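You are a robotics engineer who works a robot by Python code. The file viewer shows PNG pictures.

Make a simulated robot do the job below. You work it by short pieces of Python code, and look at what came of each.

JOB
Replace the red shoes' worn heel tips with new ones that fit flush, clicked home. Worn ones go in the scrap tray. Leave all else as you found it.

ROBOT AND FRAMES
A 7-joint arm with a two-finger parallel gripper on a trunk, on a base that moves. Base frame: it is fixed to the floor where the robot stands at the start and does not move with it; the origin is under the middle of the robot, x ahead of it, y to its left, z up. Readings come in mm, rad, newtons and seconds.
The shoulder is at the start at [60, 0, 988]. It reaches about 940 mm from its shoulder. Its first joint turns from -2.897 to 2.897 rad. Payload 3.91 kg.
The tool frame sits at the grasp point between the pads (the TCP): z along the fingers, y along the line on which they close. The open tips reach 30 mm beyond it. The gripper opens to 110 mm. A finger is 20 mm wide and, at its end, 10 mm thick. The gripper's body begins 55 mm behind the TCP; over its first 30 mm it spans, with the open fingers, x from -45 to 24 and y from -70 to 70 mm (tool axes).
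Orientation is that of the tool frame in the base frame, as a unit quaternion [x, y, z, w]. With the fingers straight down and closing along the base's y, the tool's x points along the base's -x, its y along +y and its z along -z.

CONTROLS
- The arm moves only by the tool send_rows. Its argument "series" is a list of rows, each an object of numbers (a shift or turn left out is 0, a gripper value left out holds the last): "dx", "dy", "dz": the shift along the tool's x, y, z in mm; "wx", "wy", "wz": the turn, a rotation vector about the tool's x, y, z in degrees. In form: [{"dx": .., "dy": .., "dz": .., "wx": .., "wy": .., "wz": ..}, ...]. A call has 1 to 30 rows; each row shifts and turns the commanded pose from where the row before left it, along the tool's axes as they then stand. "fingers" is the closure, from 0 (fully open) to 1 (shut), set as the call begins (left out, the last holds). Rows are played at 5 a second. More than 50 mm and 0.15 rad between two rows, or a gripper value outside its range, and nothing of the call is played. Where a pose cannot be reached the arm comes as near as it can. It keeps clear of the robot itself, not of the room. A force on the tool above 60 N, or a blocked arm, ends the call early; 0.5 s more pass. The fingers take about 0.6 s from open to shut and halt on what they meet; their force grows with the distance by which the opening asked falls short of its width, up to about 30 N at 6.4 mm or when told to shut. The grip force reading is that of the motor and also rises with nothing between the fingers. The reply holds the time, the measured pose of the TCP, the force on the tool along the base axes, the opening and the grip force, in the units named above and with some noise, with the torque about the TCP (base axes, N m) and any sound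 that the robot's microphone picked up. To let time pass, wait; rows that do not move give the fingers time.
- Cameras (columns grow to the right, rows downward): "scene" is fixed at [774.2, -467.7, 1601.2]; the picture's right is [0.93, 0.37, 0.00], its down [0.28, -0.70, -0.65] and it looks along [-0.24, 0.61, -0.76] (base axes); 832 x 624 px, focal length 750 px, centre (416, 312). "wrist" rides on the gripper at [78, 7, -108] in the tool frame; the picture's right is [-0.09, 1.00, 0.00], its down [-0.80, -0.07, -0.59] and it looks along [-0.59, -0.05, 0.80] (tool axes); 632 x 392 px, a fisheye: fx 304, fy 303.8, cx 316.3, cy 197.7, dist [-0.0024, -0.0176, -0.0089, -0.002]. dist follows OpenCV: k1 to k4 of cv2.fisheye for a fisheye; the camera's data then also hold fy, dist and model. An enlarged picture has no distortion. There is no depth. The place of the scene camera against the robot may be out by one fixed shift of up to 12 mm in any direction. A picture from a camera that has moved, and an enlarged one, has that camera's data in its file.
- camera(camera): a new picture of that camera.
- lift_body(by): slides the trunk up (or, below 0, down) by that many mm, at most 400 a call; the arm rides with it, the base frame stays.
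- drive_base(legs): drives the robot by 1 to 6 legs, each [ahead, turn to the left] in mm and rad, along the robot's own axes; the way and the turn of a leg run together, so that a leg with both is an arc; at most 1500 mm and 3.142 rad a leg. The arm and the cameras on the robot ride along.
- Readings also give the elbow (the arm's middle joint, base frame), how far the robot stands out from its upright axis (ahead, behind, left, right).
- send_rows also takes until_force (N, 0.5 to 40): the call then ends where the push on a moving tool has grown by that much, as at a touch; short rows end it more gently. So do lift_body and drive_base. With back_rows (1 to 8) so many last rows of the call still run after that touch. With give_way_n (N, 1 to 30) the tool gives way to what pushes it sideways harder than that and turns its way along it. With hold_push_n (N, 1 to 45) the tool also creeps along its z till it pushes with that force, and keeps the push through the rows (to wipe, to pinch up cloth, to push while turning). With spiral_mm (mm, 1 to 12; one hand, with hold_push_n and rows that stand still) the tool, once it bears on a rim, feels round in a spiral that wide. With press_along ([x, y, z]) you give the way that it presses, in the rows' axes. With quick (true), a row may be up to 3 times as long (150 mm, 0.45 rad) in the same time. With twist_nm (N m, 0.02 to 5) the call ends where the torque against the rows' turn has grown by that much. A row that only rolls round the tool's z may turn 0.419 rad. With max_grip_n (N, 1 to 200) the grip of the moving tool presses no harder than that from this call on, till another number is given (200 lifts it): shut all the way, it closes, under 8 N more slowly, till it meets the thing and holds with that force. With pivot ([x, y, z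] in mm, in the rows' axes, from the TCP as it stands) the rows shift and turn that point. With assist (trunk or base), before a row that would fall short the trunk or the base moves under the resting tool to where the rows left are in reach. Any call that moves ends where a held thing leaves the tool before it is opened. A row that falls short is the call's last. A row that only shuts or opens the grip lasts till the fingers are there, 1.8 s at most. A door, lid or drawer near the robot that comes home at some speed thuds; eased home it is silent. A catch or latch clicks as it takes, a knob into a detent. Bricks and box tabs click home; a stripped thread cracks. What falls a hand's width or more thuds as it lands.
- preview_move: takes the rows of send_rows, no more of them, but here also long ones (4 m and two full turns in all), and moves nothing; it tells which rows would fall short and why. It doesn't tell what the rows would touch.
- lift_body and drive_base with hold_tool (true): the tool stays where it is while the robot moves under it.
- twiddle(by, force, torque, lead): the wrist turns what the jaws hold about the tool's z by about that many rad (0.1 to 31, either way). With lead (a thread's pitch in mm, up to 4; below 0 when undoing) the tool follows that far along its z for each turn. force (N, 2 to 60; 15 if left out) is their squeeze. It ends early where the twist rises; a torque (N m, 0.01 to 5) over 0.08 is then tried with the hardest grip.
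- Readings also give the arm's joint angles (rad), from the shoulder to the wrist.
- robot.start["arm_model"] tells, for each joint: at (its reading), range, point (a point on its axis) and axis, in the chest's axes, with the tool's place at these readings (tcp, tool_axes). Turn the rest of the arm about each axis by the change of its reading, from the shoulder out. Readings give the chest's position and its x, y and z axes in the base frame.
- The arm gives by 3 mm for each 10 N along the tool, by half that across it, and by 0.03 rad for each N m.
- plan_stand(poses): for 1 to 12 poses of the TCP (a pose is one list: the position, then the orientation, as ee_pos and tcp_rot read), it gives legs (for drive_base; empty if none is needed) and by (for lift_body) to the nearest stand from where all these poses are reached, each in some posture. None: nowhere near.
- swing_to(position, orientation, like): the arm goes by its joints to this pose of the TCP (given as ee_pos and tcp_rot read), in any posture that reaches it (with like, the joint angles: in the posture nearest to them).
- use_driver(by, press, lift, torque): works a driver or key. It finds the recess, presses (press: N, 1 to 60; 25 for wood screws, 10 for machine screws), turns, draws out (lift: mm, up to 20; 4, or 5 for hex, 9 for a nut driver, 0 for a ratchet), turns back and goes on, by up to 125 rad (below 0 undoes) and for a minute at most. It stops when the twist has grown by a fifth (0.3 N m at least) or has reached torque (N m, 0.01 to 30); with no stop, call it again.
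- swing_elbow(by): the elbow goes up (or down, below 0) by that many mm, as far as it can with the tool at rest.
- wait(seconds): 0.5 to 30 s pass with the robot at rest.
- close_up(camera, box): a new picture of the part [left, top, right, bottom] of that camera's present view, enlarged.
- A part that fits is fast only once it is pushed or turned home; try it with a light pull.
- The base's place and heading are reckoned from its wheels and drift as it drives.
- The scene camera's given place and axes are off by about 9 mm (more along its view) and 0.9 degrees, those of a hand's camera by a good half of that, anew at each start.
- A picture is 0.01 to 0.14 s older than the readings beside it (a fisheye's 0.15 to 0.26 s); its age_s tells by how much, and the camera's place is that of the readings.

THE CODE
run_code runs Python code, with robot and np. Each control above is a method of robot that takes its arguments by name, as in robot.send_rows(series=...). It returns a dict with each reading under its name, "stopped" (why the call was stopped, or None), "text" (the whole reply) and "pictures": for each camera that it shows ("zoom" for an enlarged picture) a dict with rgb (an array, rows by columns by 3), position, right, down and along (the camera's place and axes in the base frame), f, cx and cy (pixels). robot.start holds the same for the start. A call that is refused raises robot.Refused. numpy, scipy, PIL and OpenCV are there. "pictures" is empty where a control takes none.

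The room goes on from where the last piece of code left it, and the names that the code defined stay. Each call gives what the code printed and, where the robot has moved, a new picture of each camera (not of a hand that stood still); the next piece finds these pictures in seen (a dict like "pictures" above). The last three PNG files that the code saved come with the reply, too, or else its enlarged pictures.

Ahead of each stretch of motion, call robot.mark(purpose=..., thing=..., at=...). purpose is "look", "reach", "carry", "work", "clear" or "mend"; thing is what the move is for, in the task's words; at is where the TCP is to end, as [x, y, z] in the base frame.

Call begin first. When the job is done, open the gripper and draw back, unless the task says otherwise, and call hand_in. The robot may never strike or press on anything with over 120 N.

Request:
begin()

```text
The code runs in /workdir/runs/start0.
clock: 0.0
ee_pos: [386.6, -268.7, 1061.9]
tcp_rot: [0.0, 1.0, 0.0, 0.0]
wrist_force: [0.3, 0.5, 0.2]
moment: [-0.01, -0.01, 0.02]
grip_width: 109.9
grip_force: 0.1
joint angles: [0.71, 0.122, 0.024, 1.824, -0.003, 1.196, -0.684]
elbow: [123.6, -56.1, 1358.6]
trunk travel left (down, up): [-433.0, 177.0]
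robot x, y, heading: [3.1, 0.1, -0.002]
stands out: [442.0, 250.0, 258.0, 339.0]
chest position: [0.1, -0.2, 987.3]
chest axes: [[1.0, 0.0, 0.0], [0.0, 1.0, 0.0], [0.0, 0.0, 1.0]]
at 0 s; pictures: scene, wrist
```

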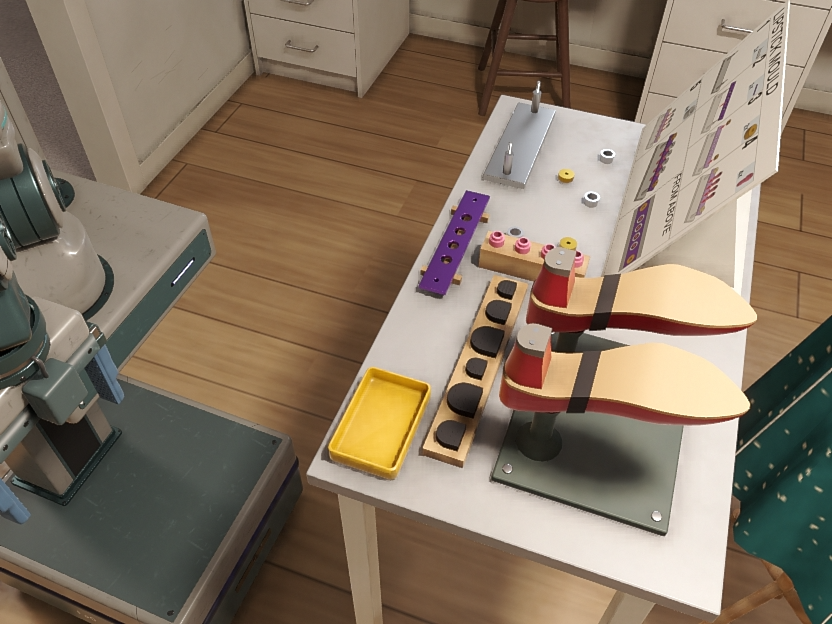

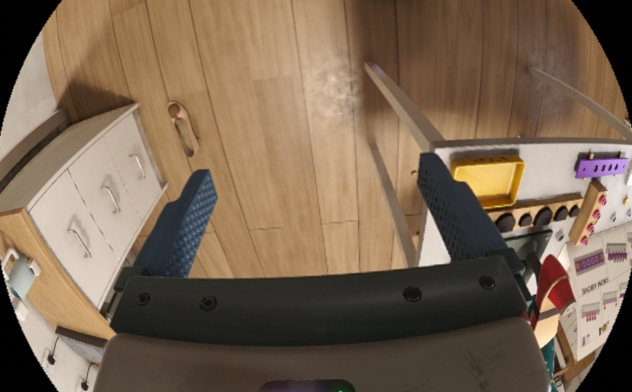

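```python
from PIL import Image
print(robot.start.keys())
print(robot.start['arm_model'])
def sv(p,name):
    Image.fromarray(p['rgb']).save(name)
z1=robot.close_up(camera='scene',box=[400,230,640,490])['pictures']['zoom']; sv(z1,'a.png')
z2=robot.close_up(camera='scene',box=[490,235,630,345])['pictures']['zoom']; sv(z2,'b.png')
z3=robot.close_up(camera='scene',box=[470,310,610,420])['pictures']['zoom']; sv(z3,'c.png')
for z in (z1,z2,z3): print({k:(v if k!='rgb' else v.shape) for k,v in z.items()})
for k,z in robot.start['pictures'].items(): print(k,{k:(v if k!='rgb' else v.shape) for k,v in z.items()})
```

```text
dict_keys(['stopped', 'text', 'clock', 'ee_pos', 'tcp_rot', 'wrist_force', 'moment', 'grip_width', 'grip_force', 'joint angles', 'elbow', 'trunk travel left (down, up)', 'robot x, y, heading', 'stands out', 'chest position', 'chest axes', 'pictures', 'arm_model'])
{'at': [0.71035, 0.12217, 0.02513, 1.82457, -0.00332, 1.19485, -0.68434], 'range': [[-2.86234, 2.86234], [-1.46608, 2.05949], [-2.56563, 2.56563], [0.03491, 2.56563], [-2.86234, 2.86234], [-2.00713, 2.00713], [-3.00197, 3.00197]], 'point': [[60.0, 0.0, -159.9], [60.0, 0.0, 0.1], [70.5, -9.1, 113.2], [124.1, -53.9, 372.6], [215.5, -128.7, 366.7], [387.1, -268.6, 279.3], [387.1, -268.6, 209.3]], 'axis': [[0.0, 0.0, -1.0], [0.6522, 0.7581, 0.0], [0.0924, -0.0795, 0.9925], [0.633, 0.7741, 0.0031], [0.7208, -0.588, -0.367], [0.6321, 0.7749, 0.0001], [0.0001, 0.0, -1.0]], 'slides': [False, False, False, False, False, False, False], 'tcp': [387.1, -268.6, 74.3], 'tool_axes': [[-1.0, -0.0001, -0.0001], [-0.0001, 1.0, 0.0], [0.0001, 0.0, -1.0]]}
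{'position': array([ 774.2, -467.7, 1601.2]), 'right': array([0.9302, 0.3671, 0.    ]), 'down': array([ 0.2779, -0.7041, -0.6534]), 'along': array([-0.2399,  0.6078, -0.757 ]), 'f': 1800.8, 'cx': 166.4, 'cy': 196.8, 'age_s': 0.115, 'rgb': (624, 832, 3)}
{'position': array([ 774.2, -467.7, 1601.2]), 'right': array([0.9302, 0.3671, 0.    ]), 'down': array([ 0.2779, -0.7041, -0.6534]), 'along': array([-0.2399,  0.6078, -0.757 ]), 'f': 4256.5, 'cx': -400.9, 'cy': 436.8, 'age_s': 0.115, 'rgb': (624, 832, 3)}
{'position': array([ 774.2, -467.7, 1601.2]), 'right': array([0.9302, 0.3671, 0.    ]), 'down': array([ 0.2779, -0.7041, -0.6534]), 'along': array([-0.2399,  0.6078, -0.757 ]), 'f': 4256.5, 'cx': -287.4, 'cy': 11.3, 'age_s': 0.115, 'rgb': (624, 832, 3)}
scene {'position': array([ 774.2, -467.7, 1601.2]), 'right': array([0.9302, 0.3671, 0.    ]), 'down': array([ 0.2779, -0.7041, -0.6534]), 'along': array([-0.2399,  0.6078, -0.757 ]), 'f': 750.3, 'cx': 416.0, 'cy': 312.0, 'age_s': 0.115, 'rgb': (624, 832, 3)}
wrist {'position': array([ 309.5, -262.7, 1170.4]), 'right': array([8.670e-02, 9.962e-01, 2.000e-04]), 'down': array([ 0.802 , -0.07  ,  0.5932]), 'along': array([ 0.591 , -0.0513, -0.805 ]), 'f': 304.0, 'cx': 316.3, 'cy': 197.7, 'fy': 303.8, 'dist': array([-0.0024, -0.0176, -0.0089, -0.002 ]), 'model': 'fisheye', 'age_s': 0.228, 'rgb': (392, 632, 3)}
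at 0 s; pictures: a.png, b.png, c.png
```

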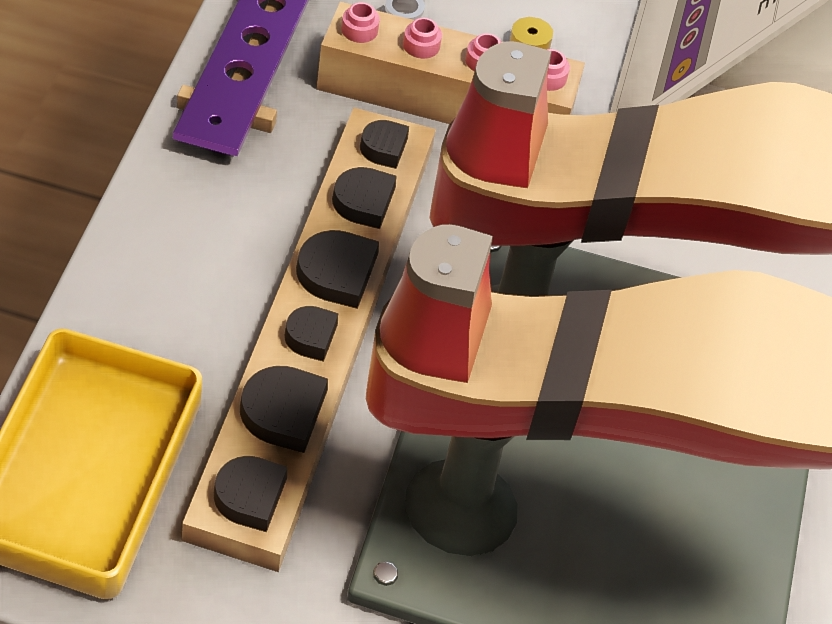

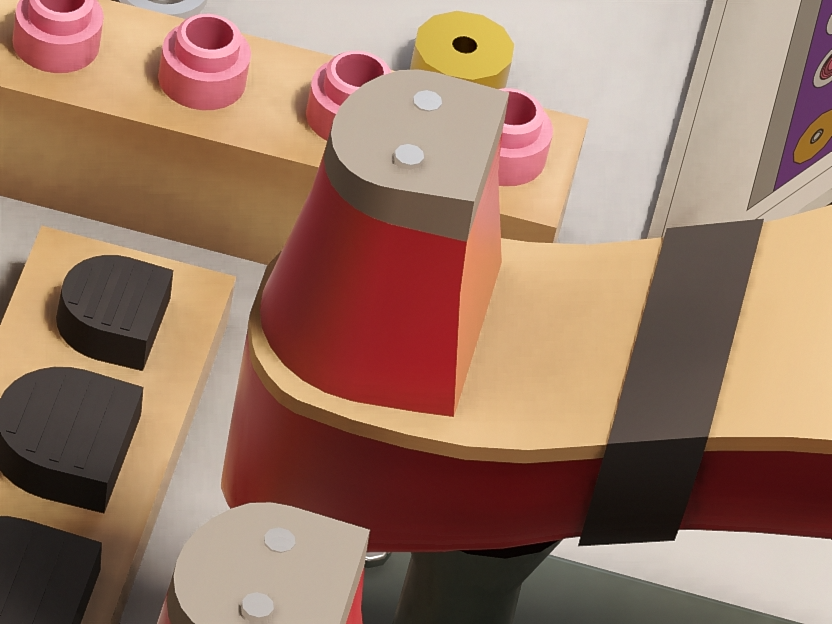

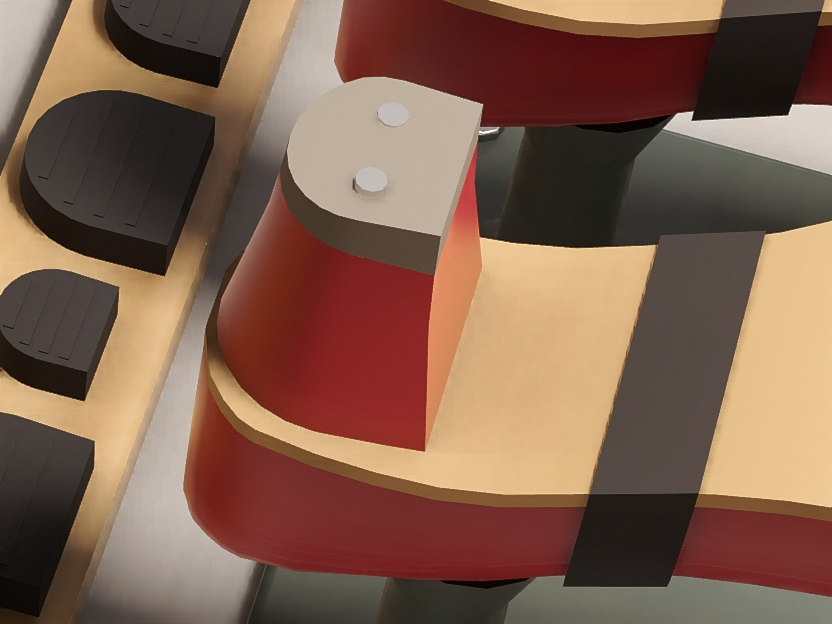

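```python
w1=robot.close_up(camera='wrist',box=[440,130,632,274])['pictures']['zoom']; sv(w1,'a.png')
w2=robot.close_up(camera='wrist',box=[490,230,610,350])['pictures']['zoom']; sv(w2,'b.png')
z4=robot.close_up(camera='scene',box=[300,340,520,505])['pictures']['zoom']; sv(z4,'c.png')
for z in (w1,w2,z4): print({k:(v if k!='rgb' else v.shape) for k,v in z.items()})
```

```text
{'position': array([ 309.5, -262.7, 1170.4]), 'right': array([8.670e-02, 9.962e-01, 2.000e-04]), 'down': array([ 0.802 , -0.07  ,  0.5932]), 'along': array([ 0.591 , -0.0513, -0.805 ]), 'f': 147.3, 'cx': 315.8, 'cy': 315.8, 'age_s': 0.228, 'rgb': (632, 632, 3)}
{'position': array([ 309.5, -262.7, 1170.4]), 'right': array([8.670e-02, 9.962e-01, 2.000e-04]), 'down': array([ 0.802 , -0.07  ,  0.5932]), 'along': array([ 0.591 , -0.0513, -0.805 ]), 'f': 312.2, 'cx': -37.8, 'cy': -37.8, 'age_s': 0.228, 'rgb': (632, 632, 3)}
{'position': array([ 774.2, -467.7, 1601.2]), 'right': array([0.9302, 0.3671, 0.    ]), 'down': array([ 0.2779, -0.7041, -0.6534]), 'along': array([-0.2399,  0.6078, -0.757 ]), 'f': 2837.7, 'cx': 438.7, 'cy': -105.9, 'age_s': 0.115, 'rgb': (624, 832, 3)}
at 0 s; pictures: a.png, b.png, c.png
```

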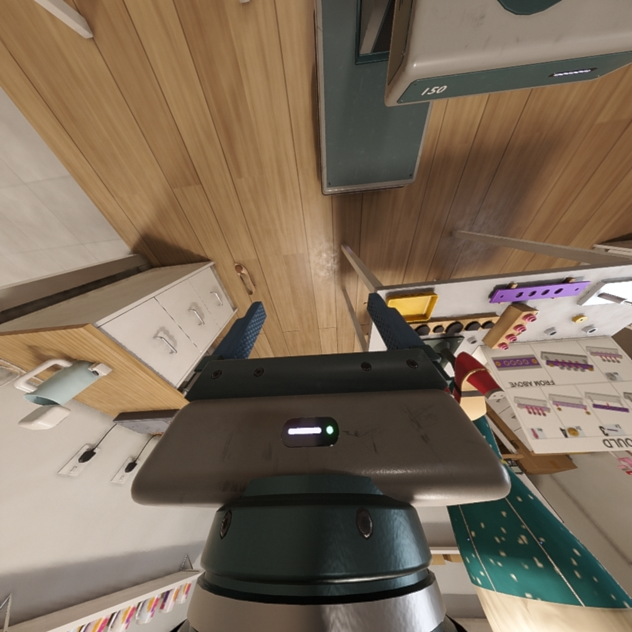

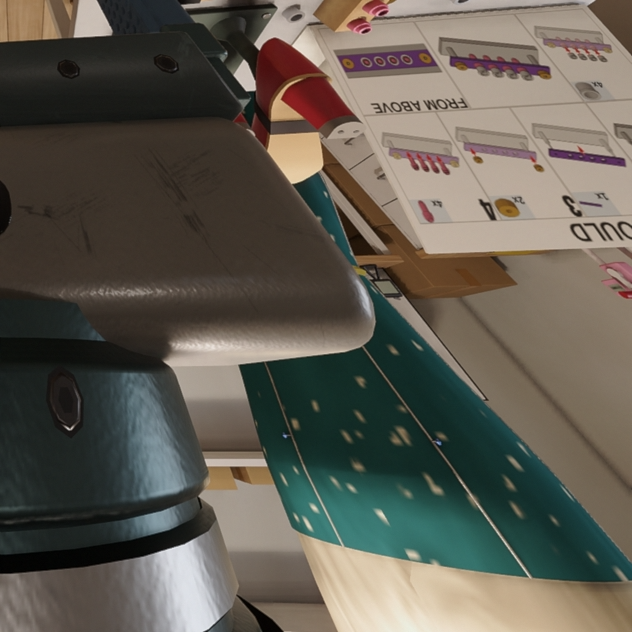

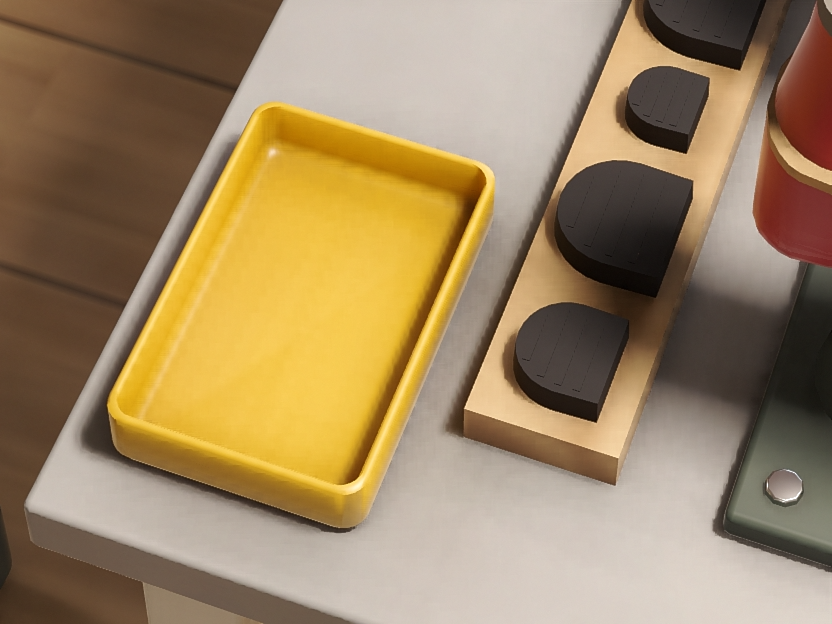

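```python
import cv2
from scipy.spatial.transform import Rotation as R
def ray(p,u,v):
    if p.get('model')=='fisheye':
        K=np.array([[p['f'],0,p['cx']],[0,p['fy'],p['cy']],[0,0,1.]])
        x,y=cv2.fisheye.undistortPoints(np.array([[[u,v]]],float),K,np.array(p['dist'],float))[0,0]
    else:
        x=(u-p['cx'])/p['f']; y=(v-p['cy'])/p['f']
    d=x*np.array(p['right'])+y*np.array(p['down'])+np.array(p['along'])
    return np.array(p['position'],float), d/np.linalg.norm(d)
def proj(p,X):
    d=np.array(X,float)-p['position']
    c=np.array([d@p['right'],d@p['down'],d@p['along']])
    if p.get('model')=='fisheye':
        r=np.hypot(c[0],c[1]); th=np.arctan2(r,c[2]); k=p['dist']
        td=th*(1+k[0]*th**2+k[1]*th**4+k[2]*th**6+k[3]*th**8)
        return np.array([p['cx']+p['f']*td*c[0]/r,p['cy']+p['fy']*td*c[1]/r])
    return np.array([p['cx']+p['f']*c[0]/c[2],p['cy']+p['f']*c[1]/c[2]])
def onz(p,u,v,z):
    o,d=ray(p,u,v); return o+d*(z-o[2])/d[2]
def tri(*obs):
    A=np.zeros((3,3));b=np.zeros(3);rs=[ray(*o) for o in obs]
    for o,d in rs:
        M=np.eye(3)-np.outer(d,d);A+=M;b+=M@o
    X=np.linalg.solve(A,b)
    return X.round(1),[round(float(np.linalg.norm(np.cross(X-o,d))),1) for o,d in rs]
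np.set_printoptions(suppress=True,precision=3)
w3=robot.close_up(camera='wrist',box=[445,150,535,240])['pictures']['zoom']; sv(w3,'a.png')
w4=robot.close_up(camera='wrist',box=[520,180,590,240])['pictures']['zoom']; sv(w4,'b.png')
w5=robot.close_up(camera='wrist',box=[545,280,585,325])['pictures']['zoom']; sv(w5,'c.png')
for z in (w3,w4,w5): print({k:(v if k!='rgb' else v.shape) for k,v in z.items()})
```

```text
{'position': array([ 309.5, -262.7, 1170.4]), 'right': array([0.087, 0.996, 0.   ]), 'down': array([ 0.802, -0.07 ,  0.593]), 'along': array([ 0.591, -0.051, -0.805]), 'f': 1418.8, 'cx': -640.4, 'cy': 332.0, 'age_s': 0.228, 'rgb': (632, 632, 3)}
{'position': array([ 309.5, -262.7, 1170.4]), 'right': array([0.087, 0.996, 0.   ]), 'down': array([ 0.802, -0.07 ,  0.593]), 'along': array([ 0.591, -0.051, -0.805]), 'f': 1190.7, 'cx': -951.9, 'cy': 244.3, 'age_s': 0.228, 'rgb': (632, 632, 3)}
{'position': array([ 309.5, -262.7, 1170.4]), 'right': array([0.087, 0.996, 0.   ]), 'down': array([ 0.802, -0.07 ,  0.593]), 'along': array([ 0.591, -0.051, -0.805]), 'f': 1388.2, 'cx': -1370.2, 'cy': -405.2, 'age_s': 0.228, 'rgb': (632, 632, 3)}
at 0 s; pictures: a.png, b.png, c.png
```

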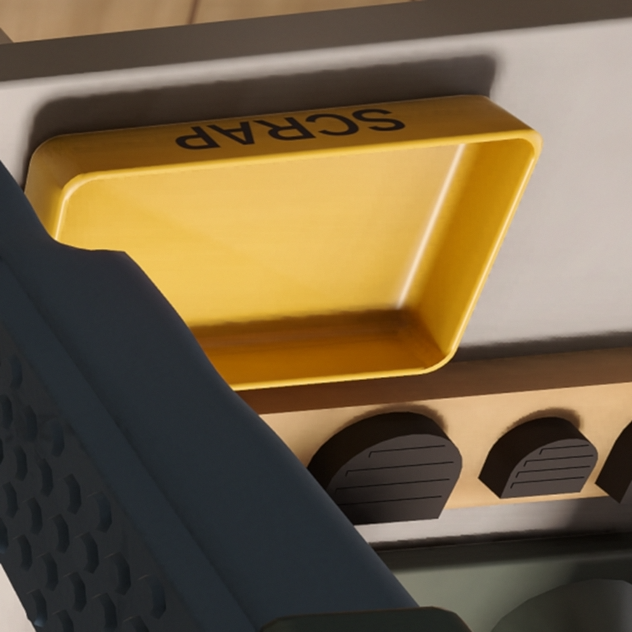

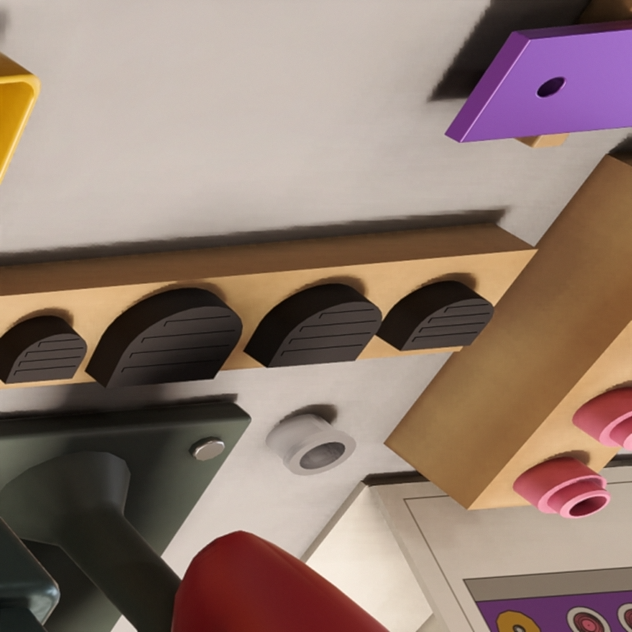

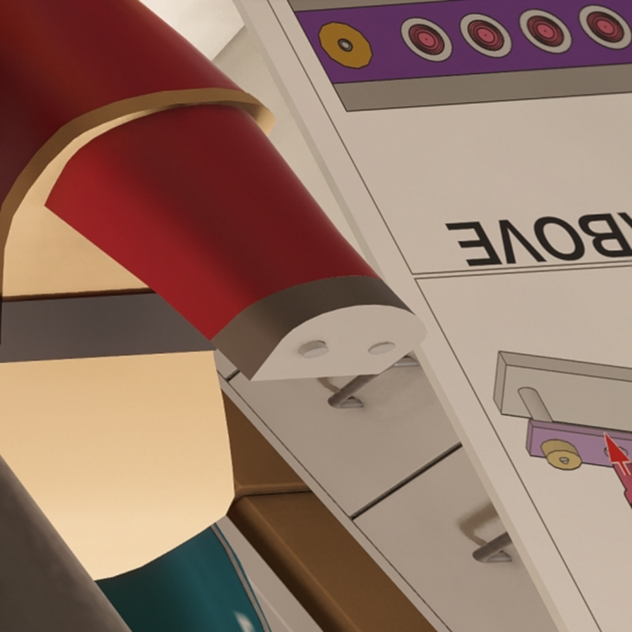

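```python
print('pin n',tri((z2,409,154),(w5,314,349)))
print('pin f',tri((z2,427,100),(w5,382,348)))
print('corner top',tri((z2,472,201),(w5,252,380)))
print('corner bot',tri((z2,466,240),(w5,211,339)))
print('heel base',tri((z2,454,415),(w5,46,204)))
print('t6 near',tri((z2,146,342),(w4,397,350)))
print('t6 far',tri((z2,173,270),(w4,472,345)))
print('t5 near',tri((z2,108,483),(w4,267,366)))
print('t5 near bot',tri((z2,104,512),(w4,244,350)))
print('t5 far',tri((z2,143,387),(w4,355,360)))
print('rack corner',tri((z2,42,227),(w4,536,249)))
print('tray corner',tri((z4,268,104),(w3,538,138)))
print('tray corner2',tri((z4,492,170),(w3,448,365)))
print('purple hole',tri((z1,215,119),(w4,551,87)))
```

```text
pin n (array([ 707.6,  134.7, 1002.8]), [3.8, 3.8])
pin f (array([ 707.2,  150.1, 1003.3]), [3.8, 3.8])
corner top (array([ 722. ,  126.8, 1003.3]), [3.3, 3.3])
corner bot (array([722.5, 126.4, 992.7]), [3.5, 3.5])
heel base (array([728.2, 119.5, 950.9]), [3.1, 3.1])
t6 near (array([645.9, 215.6, 839.1]), [4.0, 4.0])
t6 far (array([645.2, 240.8, 839.5]), [3.7, 3.7])
t5 near (array([650.1, 170.6, 838.9]), [3.3, 3.3])
t5 near bot (array([650.3, 169.6, 829.6]), [3.3, 3.3])
t5 far (array([649.3, 201.6, 839.5]), [3.6, 3.6])
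rack corner (array([609.3, 251.6, 829.3]), [4.3, 4.3])
tray corner (array([515.5,  32.6, 841.4]), [2.7, 2.7])
tray corner2 (array([593.3,  37.5, 839.1]), [1.8, 1.8])
purple hole (array([537.6, 209.8, 832.6]), [4.8, 4.8])
at 0 s; pictures: none, as the robot has not moved
```

```python
zs={}
cent={'t1':(450,434),'t2':(464,399),'t3':(476,368),'t4':(487,341),'t5':(498,311),'t6':(507,289),'A':(534,339),'B':(559,261)}
ims=[]
for k,(u,v) in cent.items():
    zs[k]=robot.close_up(camera='scene',box=[u-32,v-24,u+32,v+24])['pictures']['zoom']
    print(k,zs[k]['f'],zs[k]['rgb'].shape)
def grid(keys,name):
    a=[zs[k]['rgb'] for k in keys]
    Image.fromarray(np.vstack([np.hstack(a[:2]),np.hstack(a[2:])])).save(name)
grid(['t1','t5','A','B'],'a.png');grid(['t2','t3','t4','t6'],'b.png')
```

```text
t1 9754.5 (624, 832, 3)
t2 9754.5 (624, 832, 3)
t3 9754.5 (624, 832, 3)
t4 9754.5 (624, 832, 3)
t5 9754.5 (624, 832, 3)
t6 9754.5 (624, 832, 3)
A 9754.5 (624, 832, 3)
B 9754.5 (624, 832, 3)
at 0 s; pictures: a.png, b.png
```

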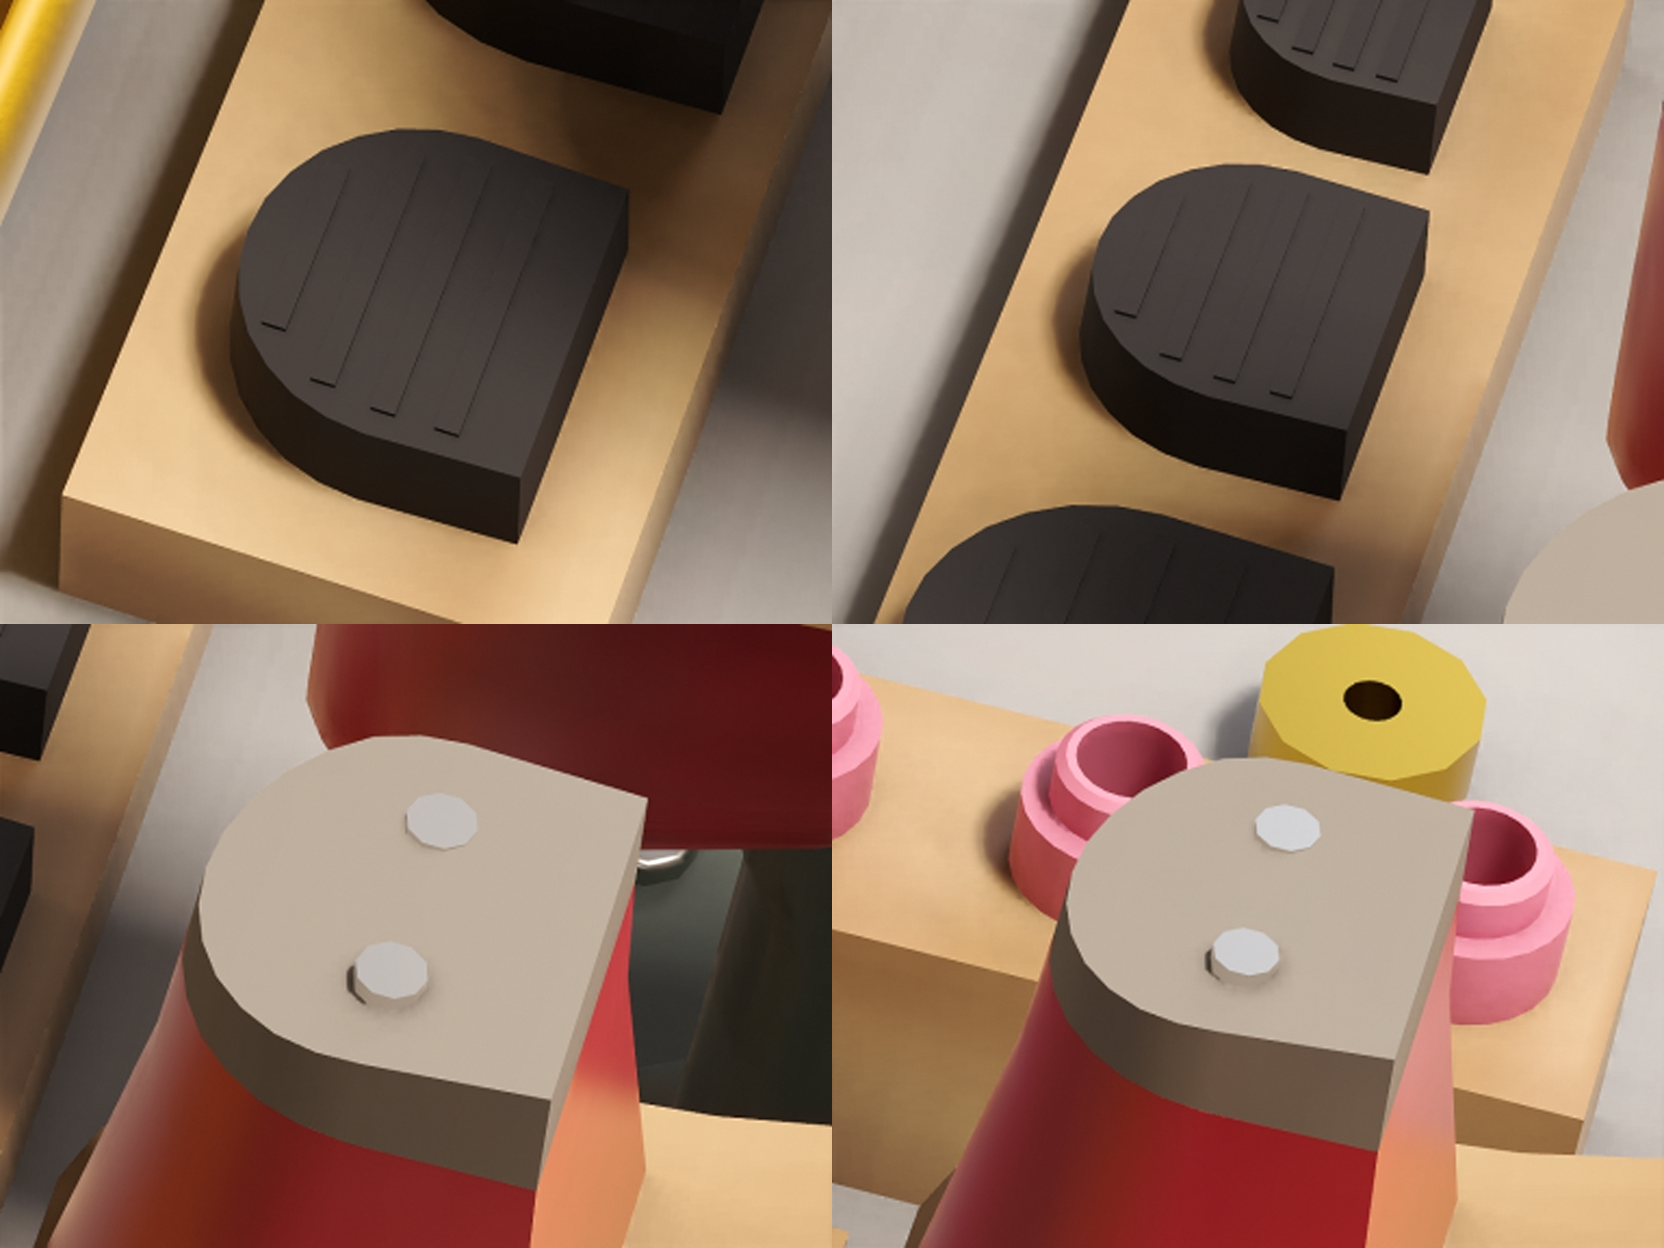

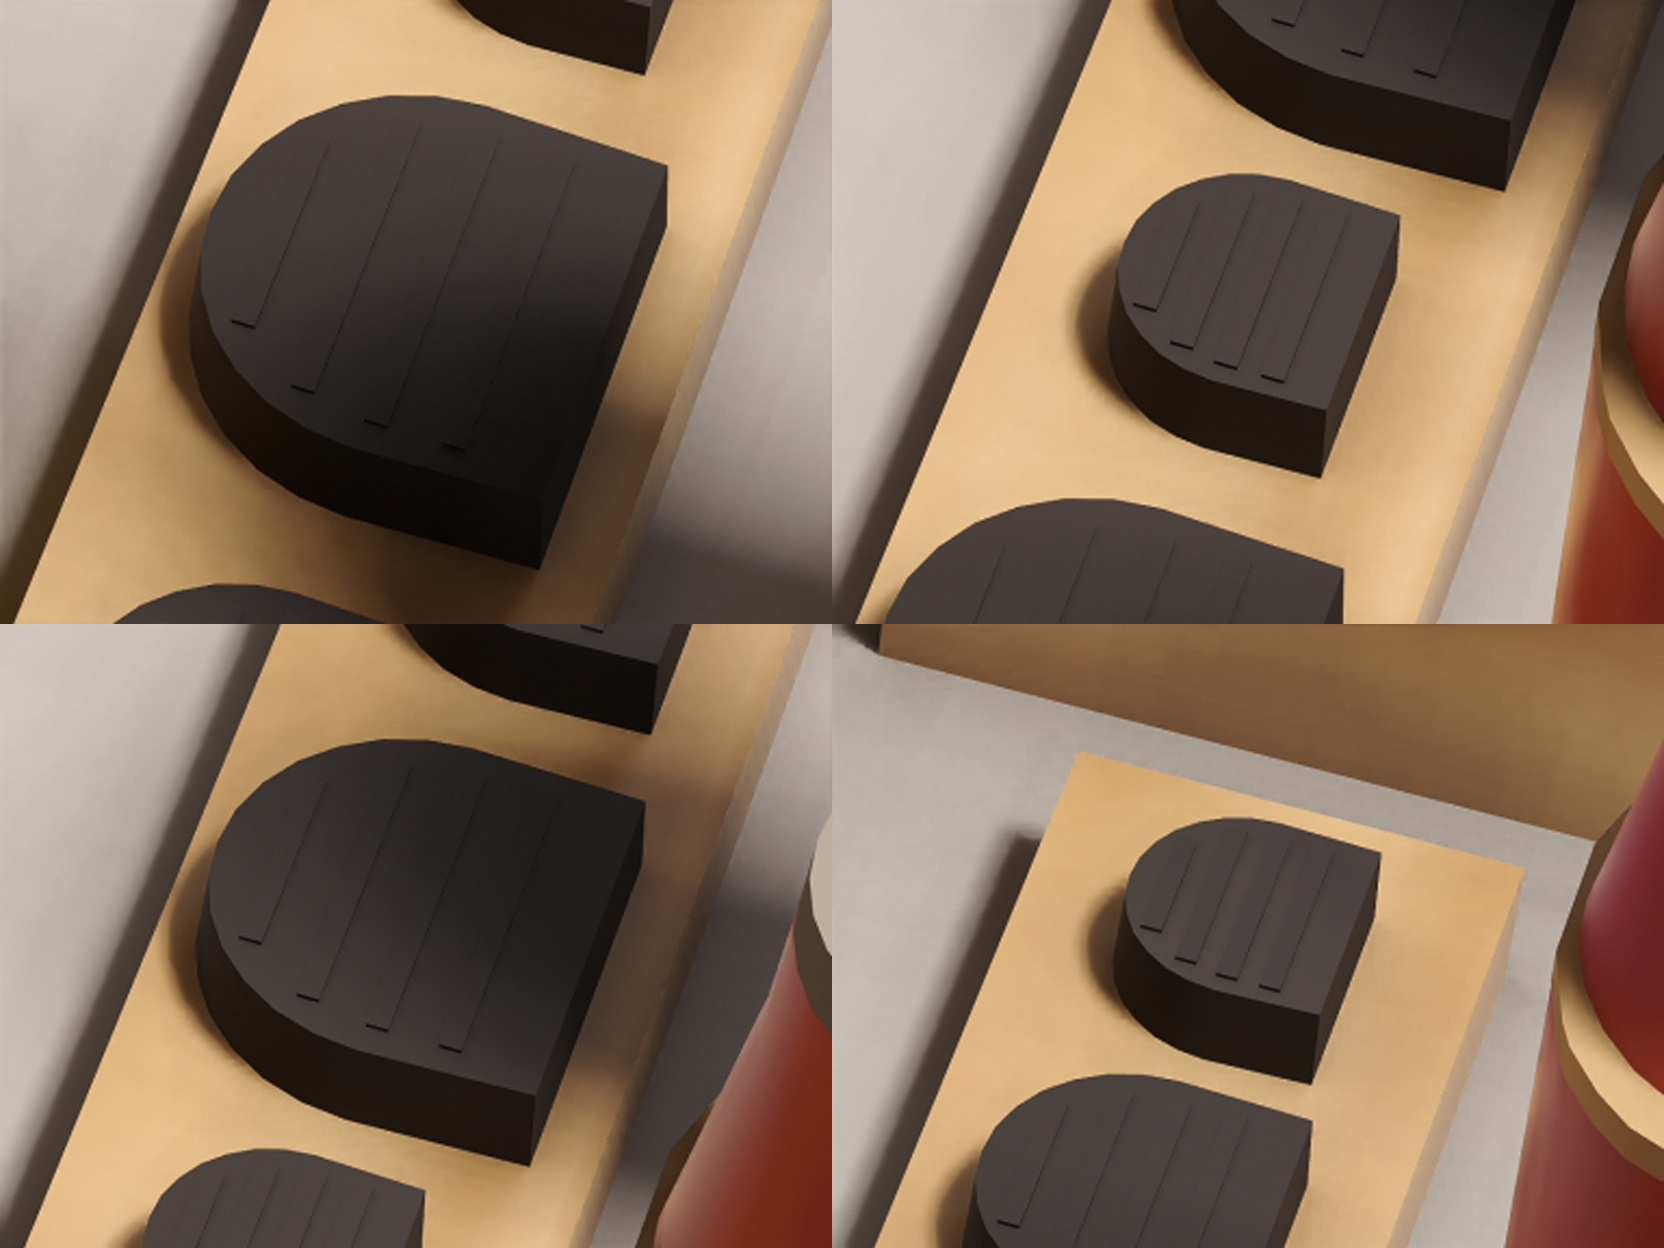

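```python
cor={'t1':((520,476),(628,190),(517,544)),'t5':((1346-832,430),(1429-832,211),(1340-832,500)),
'A':((550,1100-624),(647,798-624),(537,1190-624)),'B':((1394-832,1059-624),(1473-832,811-624),(1378-832,1151-624)),
't2':((544,501),(668,166),(540,569)),'t3':((1326-832,409),(1400-832,215),(1321-832,478)),
't4':((535,1095-624),(645,801-624),(530,1166-624)),'t6':((1319-832,1015-624),(1381-832,853-624),(1311-832,1084-624))}
for k,(n,f,b) in cor.items():
    z=1003.3 if k in 'AB' else 839.2
    N=onz(zs[k],*n,z);F=onz(zs[k],*f,z)
    d=F-N
    # thickness
    best=min(np.arange(5,15,.1),key=lambda t:np.linalg.norm(proj(zs[k],N-[0,0,t])-b))
    print(k,N.round(1),F.round(1),'w',round(np.linalg.norm(d),1),'ang',round(np.degrees(np.arctan2(-d[0],d[1])),1),'th',round(best,1))
def rect(p,c,z,half=30,s=10):
    xs=np.arange(-half,half,1/s)
    X,Y=np.meshgrid(c[0]+xs,c[1]-xs)
    D=np.stack([X,Y,np.full_like(X,z)],-1)-p['position']
    a=D@p['along'];u=p['cx']+p['f']*(D@p['right'])/a;v=p['cy']+p['f']*(D@p['down'])/a
    im=cv2.remap(p['rgb'],u.astype('f4'),v.astype('f4'),cv2.INTER_LINEAR)
    for i in range(0,2*half*s,5*s):
        im[i,::4]=(0,255,0);im[::4,i]=(0,255,0)
    return im
ims=[]
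for k in ['t1','t5','A','B']:
    z=1003.3 if k in 'AB' else 839.2
    c=onz(zs[k],416,312,z).round(0);print(k,c)
    ims.append(rect(zs[k],c,z))
Image.fromarray(np.vstack([np.hstack(ims[:2]),np.hstack(ims[2:])])).save('a.png')
```

```text
t1 [653.9 -30.1 839.2] [653.2   1.7 839.2] w 31.8 ang 1.4 th 11.8
t5 [648.6 174.6 839.2] [647.9 206.4 839.2] w 31.8 ang 1.4 th 11.1
A [ 724.2   10.8 1003.3] [ 723.4   43.1 1003.3] w 32.3 ang 1.4 th 11.3
B [ 721.   131.4 1003.3] [ 720.2  163.2 1003.3] w 31.9 ang 1.5 th 11.2
t2 [656.5  19.8 839.2] [655.4  59.8 839.2] w 40.0 ang 1.6 th 11.5
t3 [648.   76.9 839.2] [647.4 101.8 839.2] w 24.9 ang 1.4 th 11.3
t4 [653.8 116.9 839.2] [652.8 156.8 839.2] w 39.9 ang 1.4 th 11.4
t6 [644.2 221.  839.2] [643.7 245.8 839.2] w 24.8 ang 1.3 th 10.9
t1 [640. -18. 839.]
t5 [635. 186. 839.]
A [ 710.   23. 1003.]
B [ 706.  141. 1003.]
at 0 s; pictures: a.png
```

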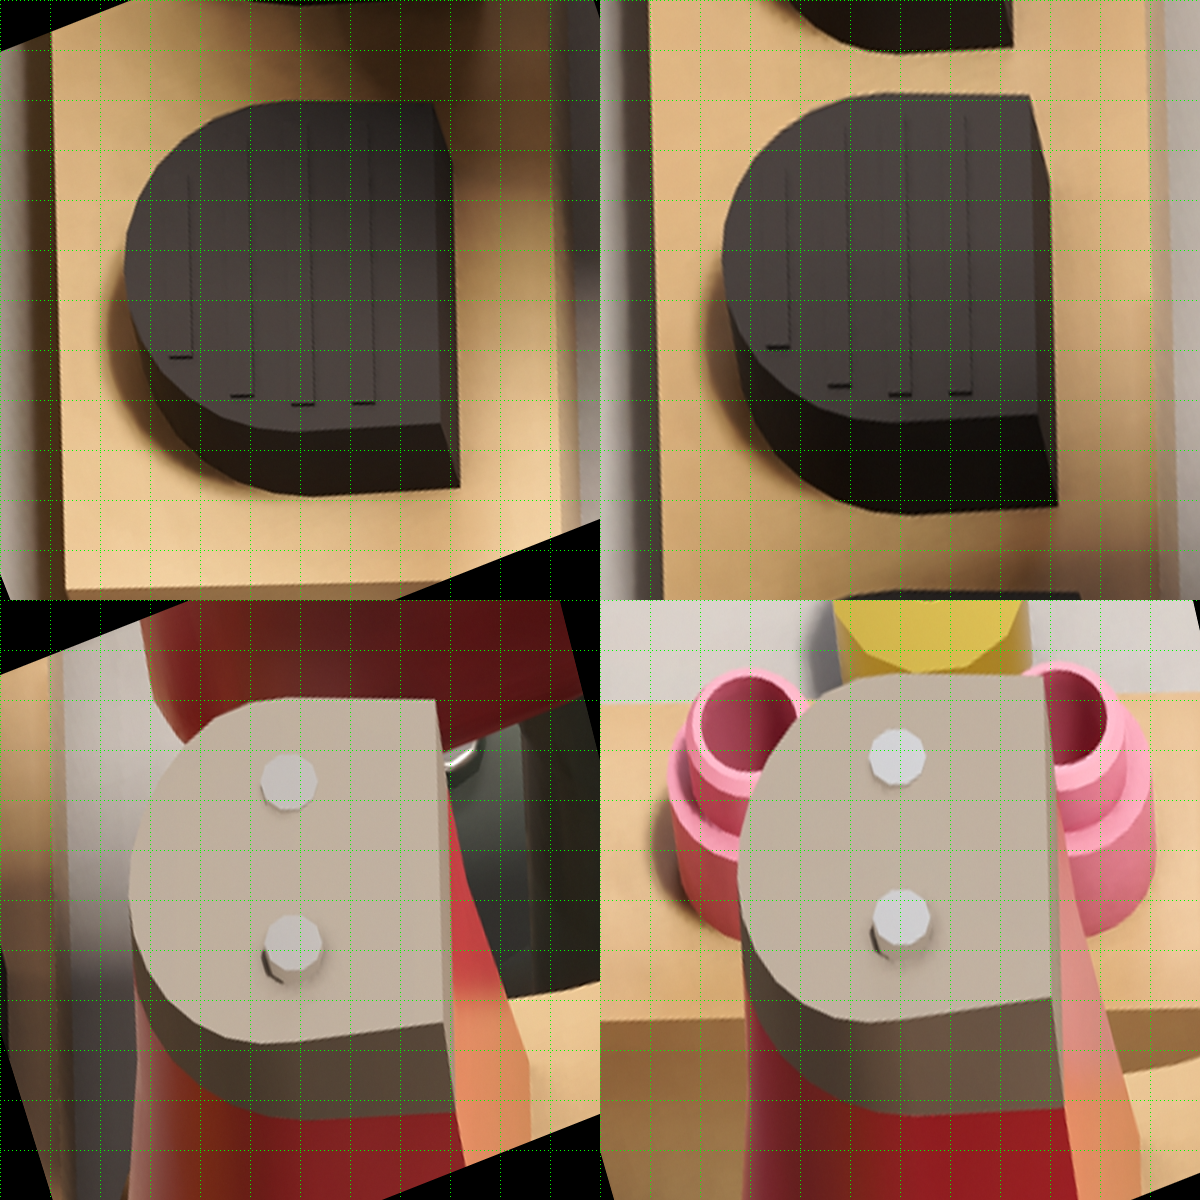

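```python
h=robot.close_up(camera='scene',box=[0,250,200,540])['pictures']['zoom']; sv(h,'a.png')
print({k:(v if k!='rgb' else v.shape) for k,v in h.items()})
for z in (950,935,920):
    print(z,'A sole rear',onz(z3,205,340,z),'A upper',onz(z3,184,490,z),'B sole',onz(z2,247,330,z),'B upper',onz(z2,222,490,z))
a=rect(z1,[680,85],950,half=130,s=4); Image.fromarray(a).save('b.png')
print('tray',[onz(z4,u,v,841).round(0) for u,v in [(262,100),(498,168),(362,497),(104,412)]])
print('rack',[onz(z4,u,v,828).round(0) for u,v in [(465,410),(618,457)]], onz(z4,615,484,813))
T=np.array(robot.start['ee_pos'])
for s in (1,-1):
    print([proj(h,T+[dx,s*55,-30]).round(0) for dx in (-10,10)])
```

```text
{'position': array([ 774.2, -467.7, 1601.2]), 'right': array([0.93 , 0.367, 0.   ]), 'down': array([ 0.278, -0.704, -0.653]), 'along': array([-0.24 ,  0.608, -0.757]), 'f': 1614.5, 'cx': 895.1, 'cy': 133.4, 'age_s': 0.115, 'rgb': (624, 832, 3)}
950 A sole rear [684.816  12.878 950.   ] A upper [691.374 -21.323 950.   ] B sole [681.627 131.393 950.   ] B upper [688.839  87.803 950.   ]
935 A sole rear [682.757  23.948 935.   ] A upper [689.467 -11.041 935.   ] B sole [679.494 145.193 935.   ] B upper [686.872 100.599 935.   ]
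920 A sole rear [680.698  35.017 920.   ] A upper [687.559  -0.759 920.   ] B sole [677.362 158.992 920.   ] B upper [684.906 113.394 920.   ]
tray [array([512.,  37., 841.]), array([595.,  40., 841.]), array([599., -87., 841.]), array([515., -89., 841.])]
rack [array([615., -41., 828.]), array([664., -39., 828.])] [664.432 -40.208 813.   ]
[array([239., 329.]), array([279., 344.])]
[array([ 61., 554.]), array([104., 573.])]
at 0 s; pictures: a.png, b.png
```

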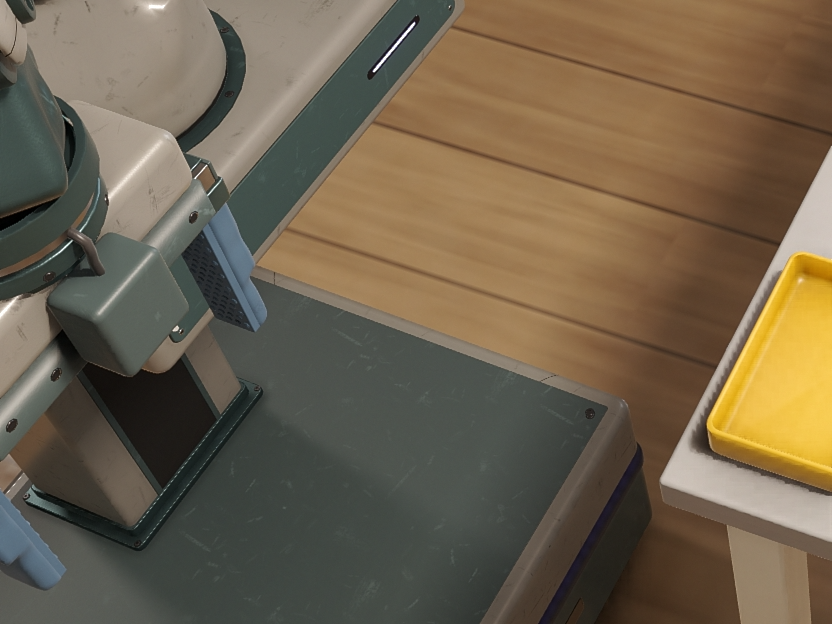

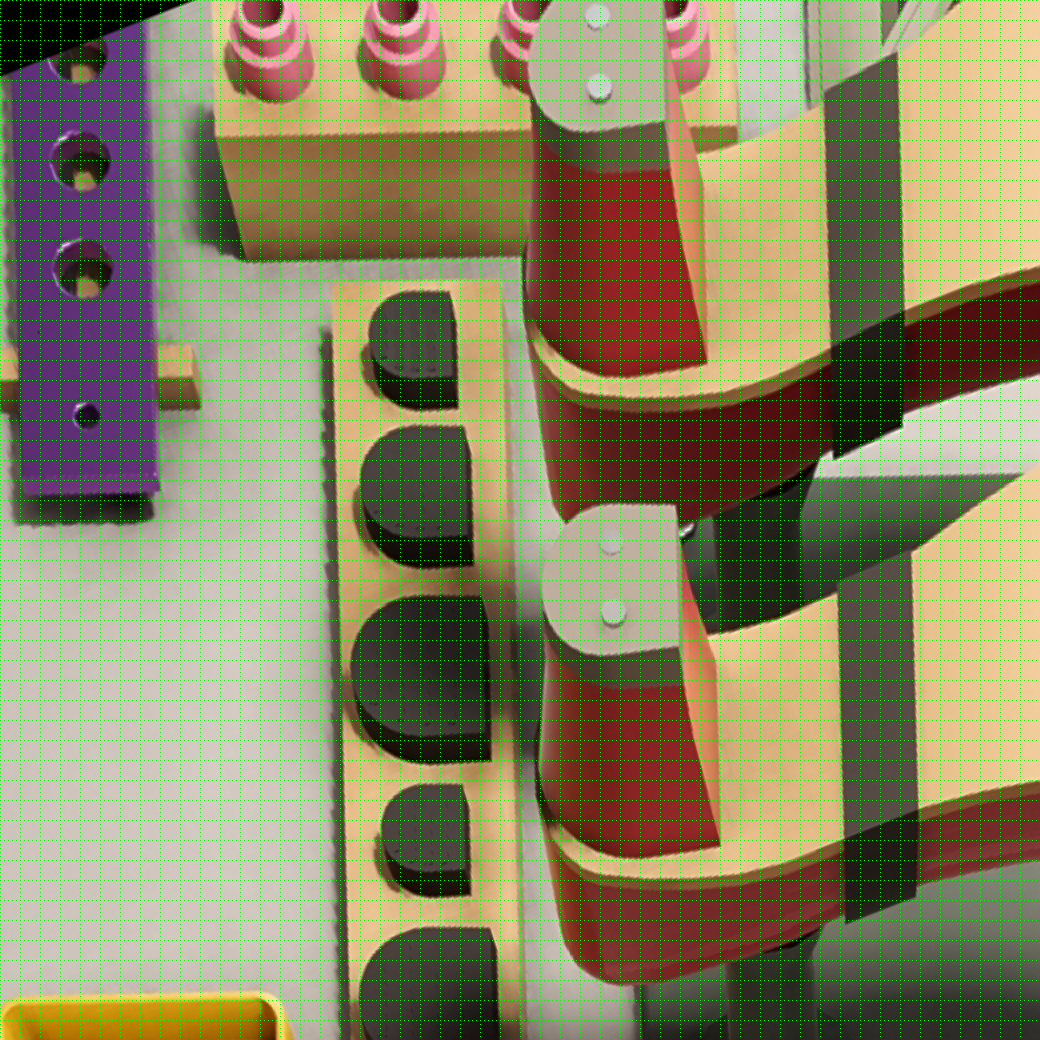

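```python
from scipy.optimize import least_squares
print('sign top',tri((robot.start['pictures']['scene'],778,170),(w2,425,250)))
off=np.array([-20,-11])
def sym(pa,pb):
    r=least_squares(lambda q:np.r_[proj(h,T+[q[0],q[1],q[2]])+off-pa,proj(h,T+[q[0],-q[1],q[2]])+off-pb],[50,20,80]);return r.x.round(1),r.fun.round(1)
print('box top front',sym((157,250),(93,318)));print('box bot front',sym((188,308),(130,377)));print('box top back',sym((112,232),(48,300)))
def atY(u,v,y):
    o,d=ray(h,u-off[0],v-off[1]);return (o+d*(T[1]+y-o[1])/d[1]-T).round(0)
print(atY(157,250,18),atY(93,318,-18),atY(188,308,18),atY(130,377,-18))

def ori(tilt,yaw):
    return R.from_euler('z',yaw,degrees=True)*R.from_euler('y',-tilt,degrees=True)*R.from_quat([0,1,0,0])
last=robot.start
def pose(r=None):
    r=r or last
    return np.array(r['ee_pos'],float),R.from_quat(r['tcp_rot'])
def tipof(r=None):
    p,q=pose(r);return p+q.apply([0,0,30])
def tcp(G,Q): return np.array(G,float)-Q.apply([0,0,30])
def rows_from(poses,p0=None,q0=None):
    if p0 is None: p0,q0=pose()
    rows=[]
    for p,q in poses:
        d=q0.inv().apply(p-p0);w=(q0.inv()*q).as_rotvec(degrees=True)
        rows.append(dict(dx=float(d[0]),dy=float(d[1]),dz=float(d[2]),wx=float(w[0]),wy=float(w[1]),wz=float(w[2])))
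        p0,q0=p,q
    return rows
def path(Gs,Q,vmax=42,rad=25,nmin=3):
    """fingertip way points with rounded corners, eased in and out"""
    p0,q0=pose();pts=[tipof()]+[np.array(g,float) for g in Gs]
    dense=[pts[0]]
    for i in range(1,len(pts)-1):
        a,b,c=pts[i-1:i+2];la=np.linalg.norm(b-a);lc=np.linalg.norm(c-b)
        s=b+(a-b)*min(rad/la,.5);e=b+(c-b)*min(rad/lc,.5)
        dense+=[(1-t)**2*s+2*t*(1-t)*b+t*t*e for t in np.linspace(0,1,12)]
    dense.append(pts[-1]);dense=np.array(dense)
    S=np.r_[0,np.cumsum(np.linalg.norm(np.diff(dense,axis=0),axis=1))]
    rv=(q0.inv()*Q).as_rotvec()
    n=int(min(30,max(nmin,np.ceil(1.5*S[-1]/vmax),np.ceil(1.5*np.linalg.norm(rv)/0.12))))
    out=[]
    for t in np.arange(1,n+1)/n:
        u=3*t*t-2*t**3
        g=np.array([np.interp(u*S[-1],S,dense[:,k]) for k in range(3)]);q=q0*R.from_rotvec(rv*u)
        out.append((tcp(g,q),q))
    return rows_from(out)
def show(r):
    print('stopped',r['stopped'],'| tip',tipof(r).round(1),'| F',r['wrist_force'],'M',r['moment'],'| w',r['grip_width'],r['grip_force'],'| t',r['clock'])
def send(rows,**k):
    global last
    last=robot.send_rows(series=rows,**k);show(last);return last
def fing(w): return float(1-w/110)
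Q=ori(18,1.4)
print(Q.as_matrix())
rows=path([[703,24,1040]],Q)
print(len(rows),robot.preview_move(series=rows)['text'])
print(robot.plan_stand(poses=[list(tcp(g,Q))+list(Q.as_quat()) for g in [(712,27,995),(709,147,995),(642,-14,831),(637,190,831),(555,-25,840),(709,147,1040)]]))
```

```text
sign top (array([ 906.8,  298.7, 1067.7]), [4.4, 4.4])
box top front (array([38.5, 15.6, 93.7]), array([-1.9, -1.6,  1.8,  1.5]))
box bot front (array([37.6, 15.7, 57.5]), array([-0.7, -0.5,  0.6,  0.5]))
box top back (array([20.4, 15.6, 94.8]), array([-1.2, -1.1,  1.2,  1. ]))
[35. 18. 88.] [ 43. -18. 100.] [34. 18. 52.] [ 42. -18.  64.]
[[-0.951 -0.024  0.309]
 [-0.023  1.     0.008]
 [-0.309 -0.    -0.951]]
16 every row is in reach
{'stopped': None, 'text': 'legs: [[75.0, 0.0]]\nby: 0.0', 'legs': [[75.0, 0.0]], 'by': 0.0, 'pictures': {}}
at 0 s; pictures: scene, wrist
```

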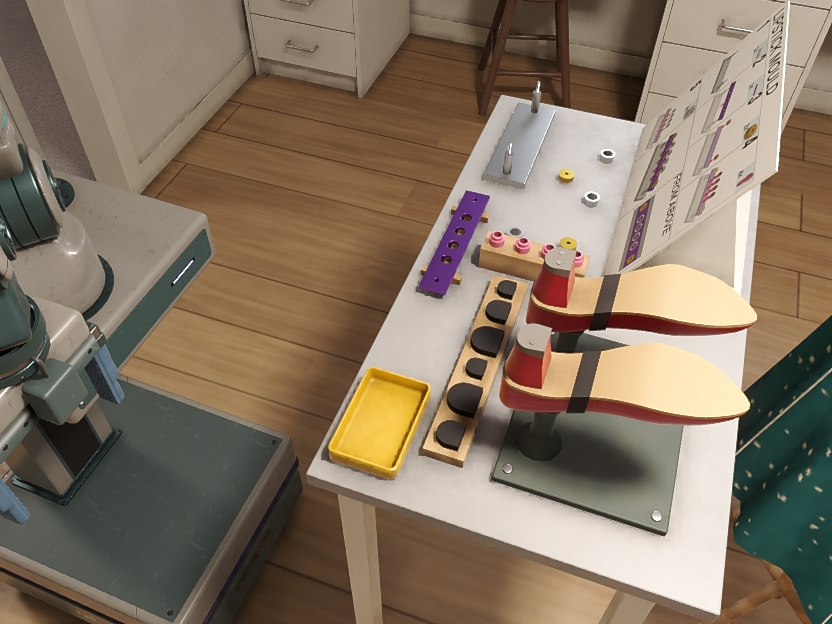

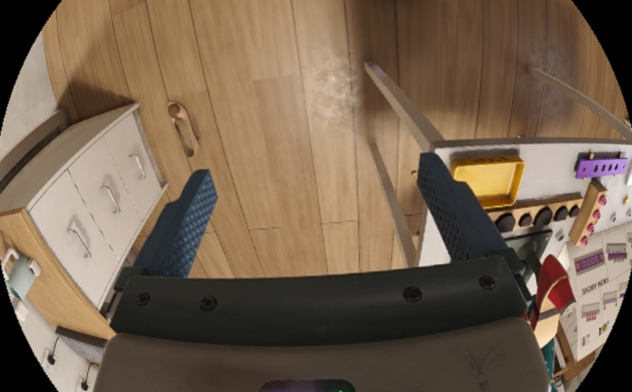

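```python
Q=ori(10,1.4)
Gs=[(703,24,1040),(712,27,995),(712,27,1040),(600,0,1030),(555,-25,840),(642,-14,831),(630,-14,1030),(709,147,1040),(709,147,995),(620,150,1030),(637,190,831)]
print(robot.preview_move(series=rows_from([(tcp(g,Q),Q) for g in Gs]))['text'])
print(robot.plan_stand(poses=[list(tcp(g,Q))+list(Q.as_quat()) for g in Gs])['text'])
for g in Gs: print(g,robot.plan_stand(poses=[list(tcp(g,Q))+list(Q.as_quat())])['text'].replace('\n',' '))
```

```text
every row is in reach
legs: [[75.0, 0.0]]
by: 100.0
(703, 24, 1040) legs: [[75.0, 0.0]] by: 100.0
(712, 27, 995) legs: [[75.0, 0.0]] by: 0.0
(712, 27, 1040) legs: [[75.0, 0.0]] by: 100.0
(600, 0, 1030) legs: [] by: 0.0
(555, -25, 840) legs: [] by: 0.0
(642, -14, 831) legs: [] by: 0.0
(630, -14, 1030) legs: [] by: 100.0
(709, 147, 1040) legs: [[75.0, 0.0]] by: 100.0
(709, 147, 995) legs: [[0.0, 0.785], [106.1, 0.0], [0.0, -0.785]] by: 0.0
(620, 150, 1030) legs: [] by: 100.0
(637, 190, 831) legs: [] by: 0.0
at 0 s; pictures: scene, wrist
```

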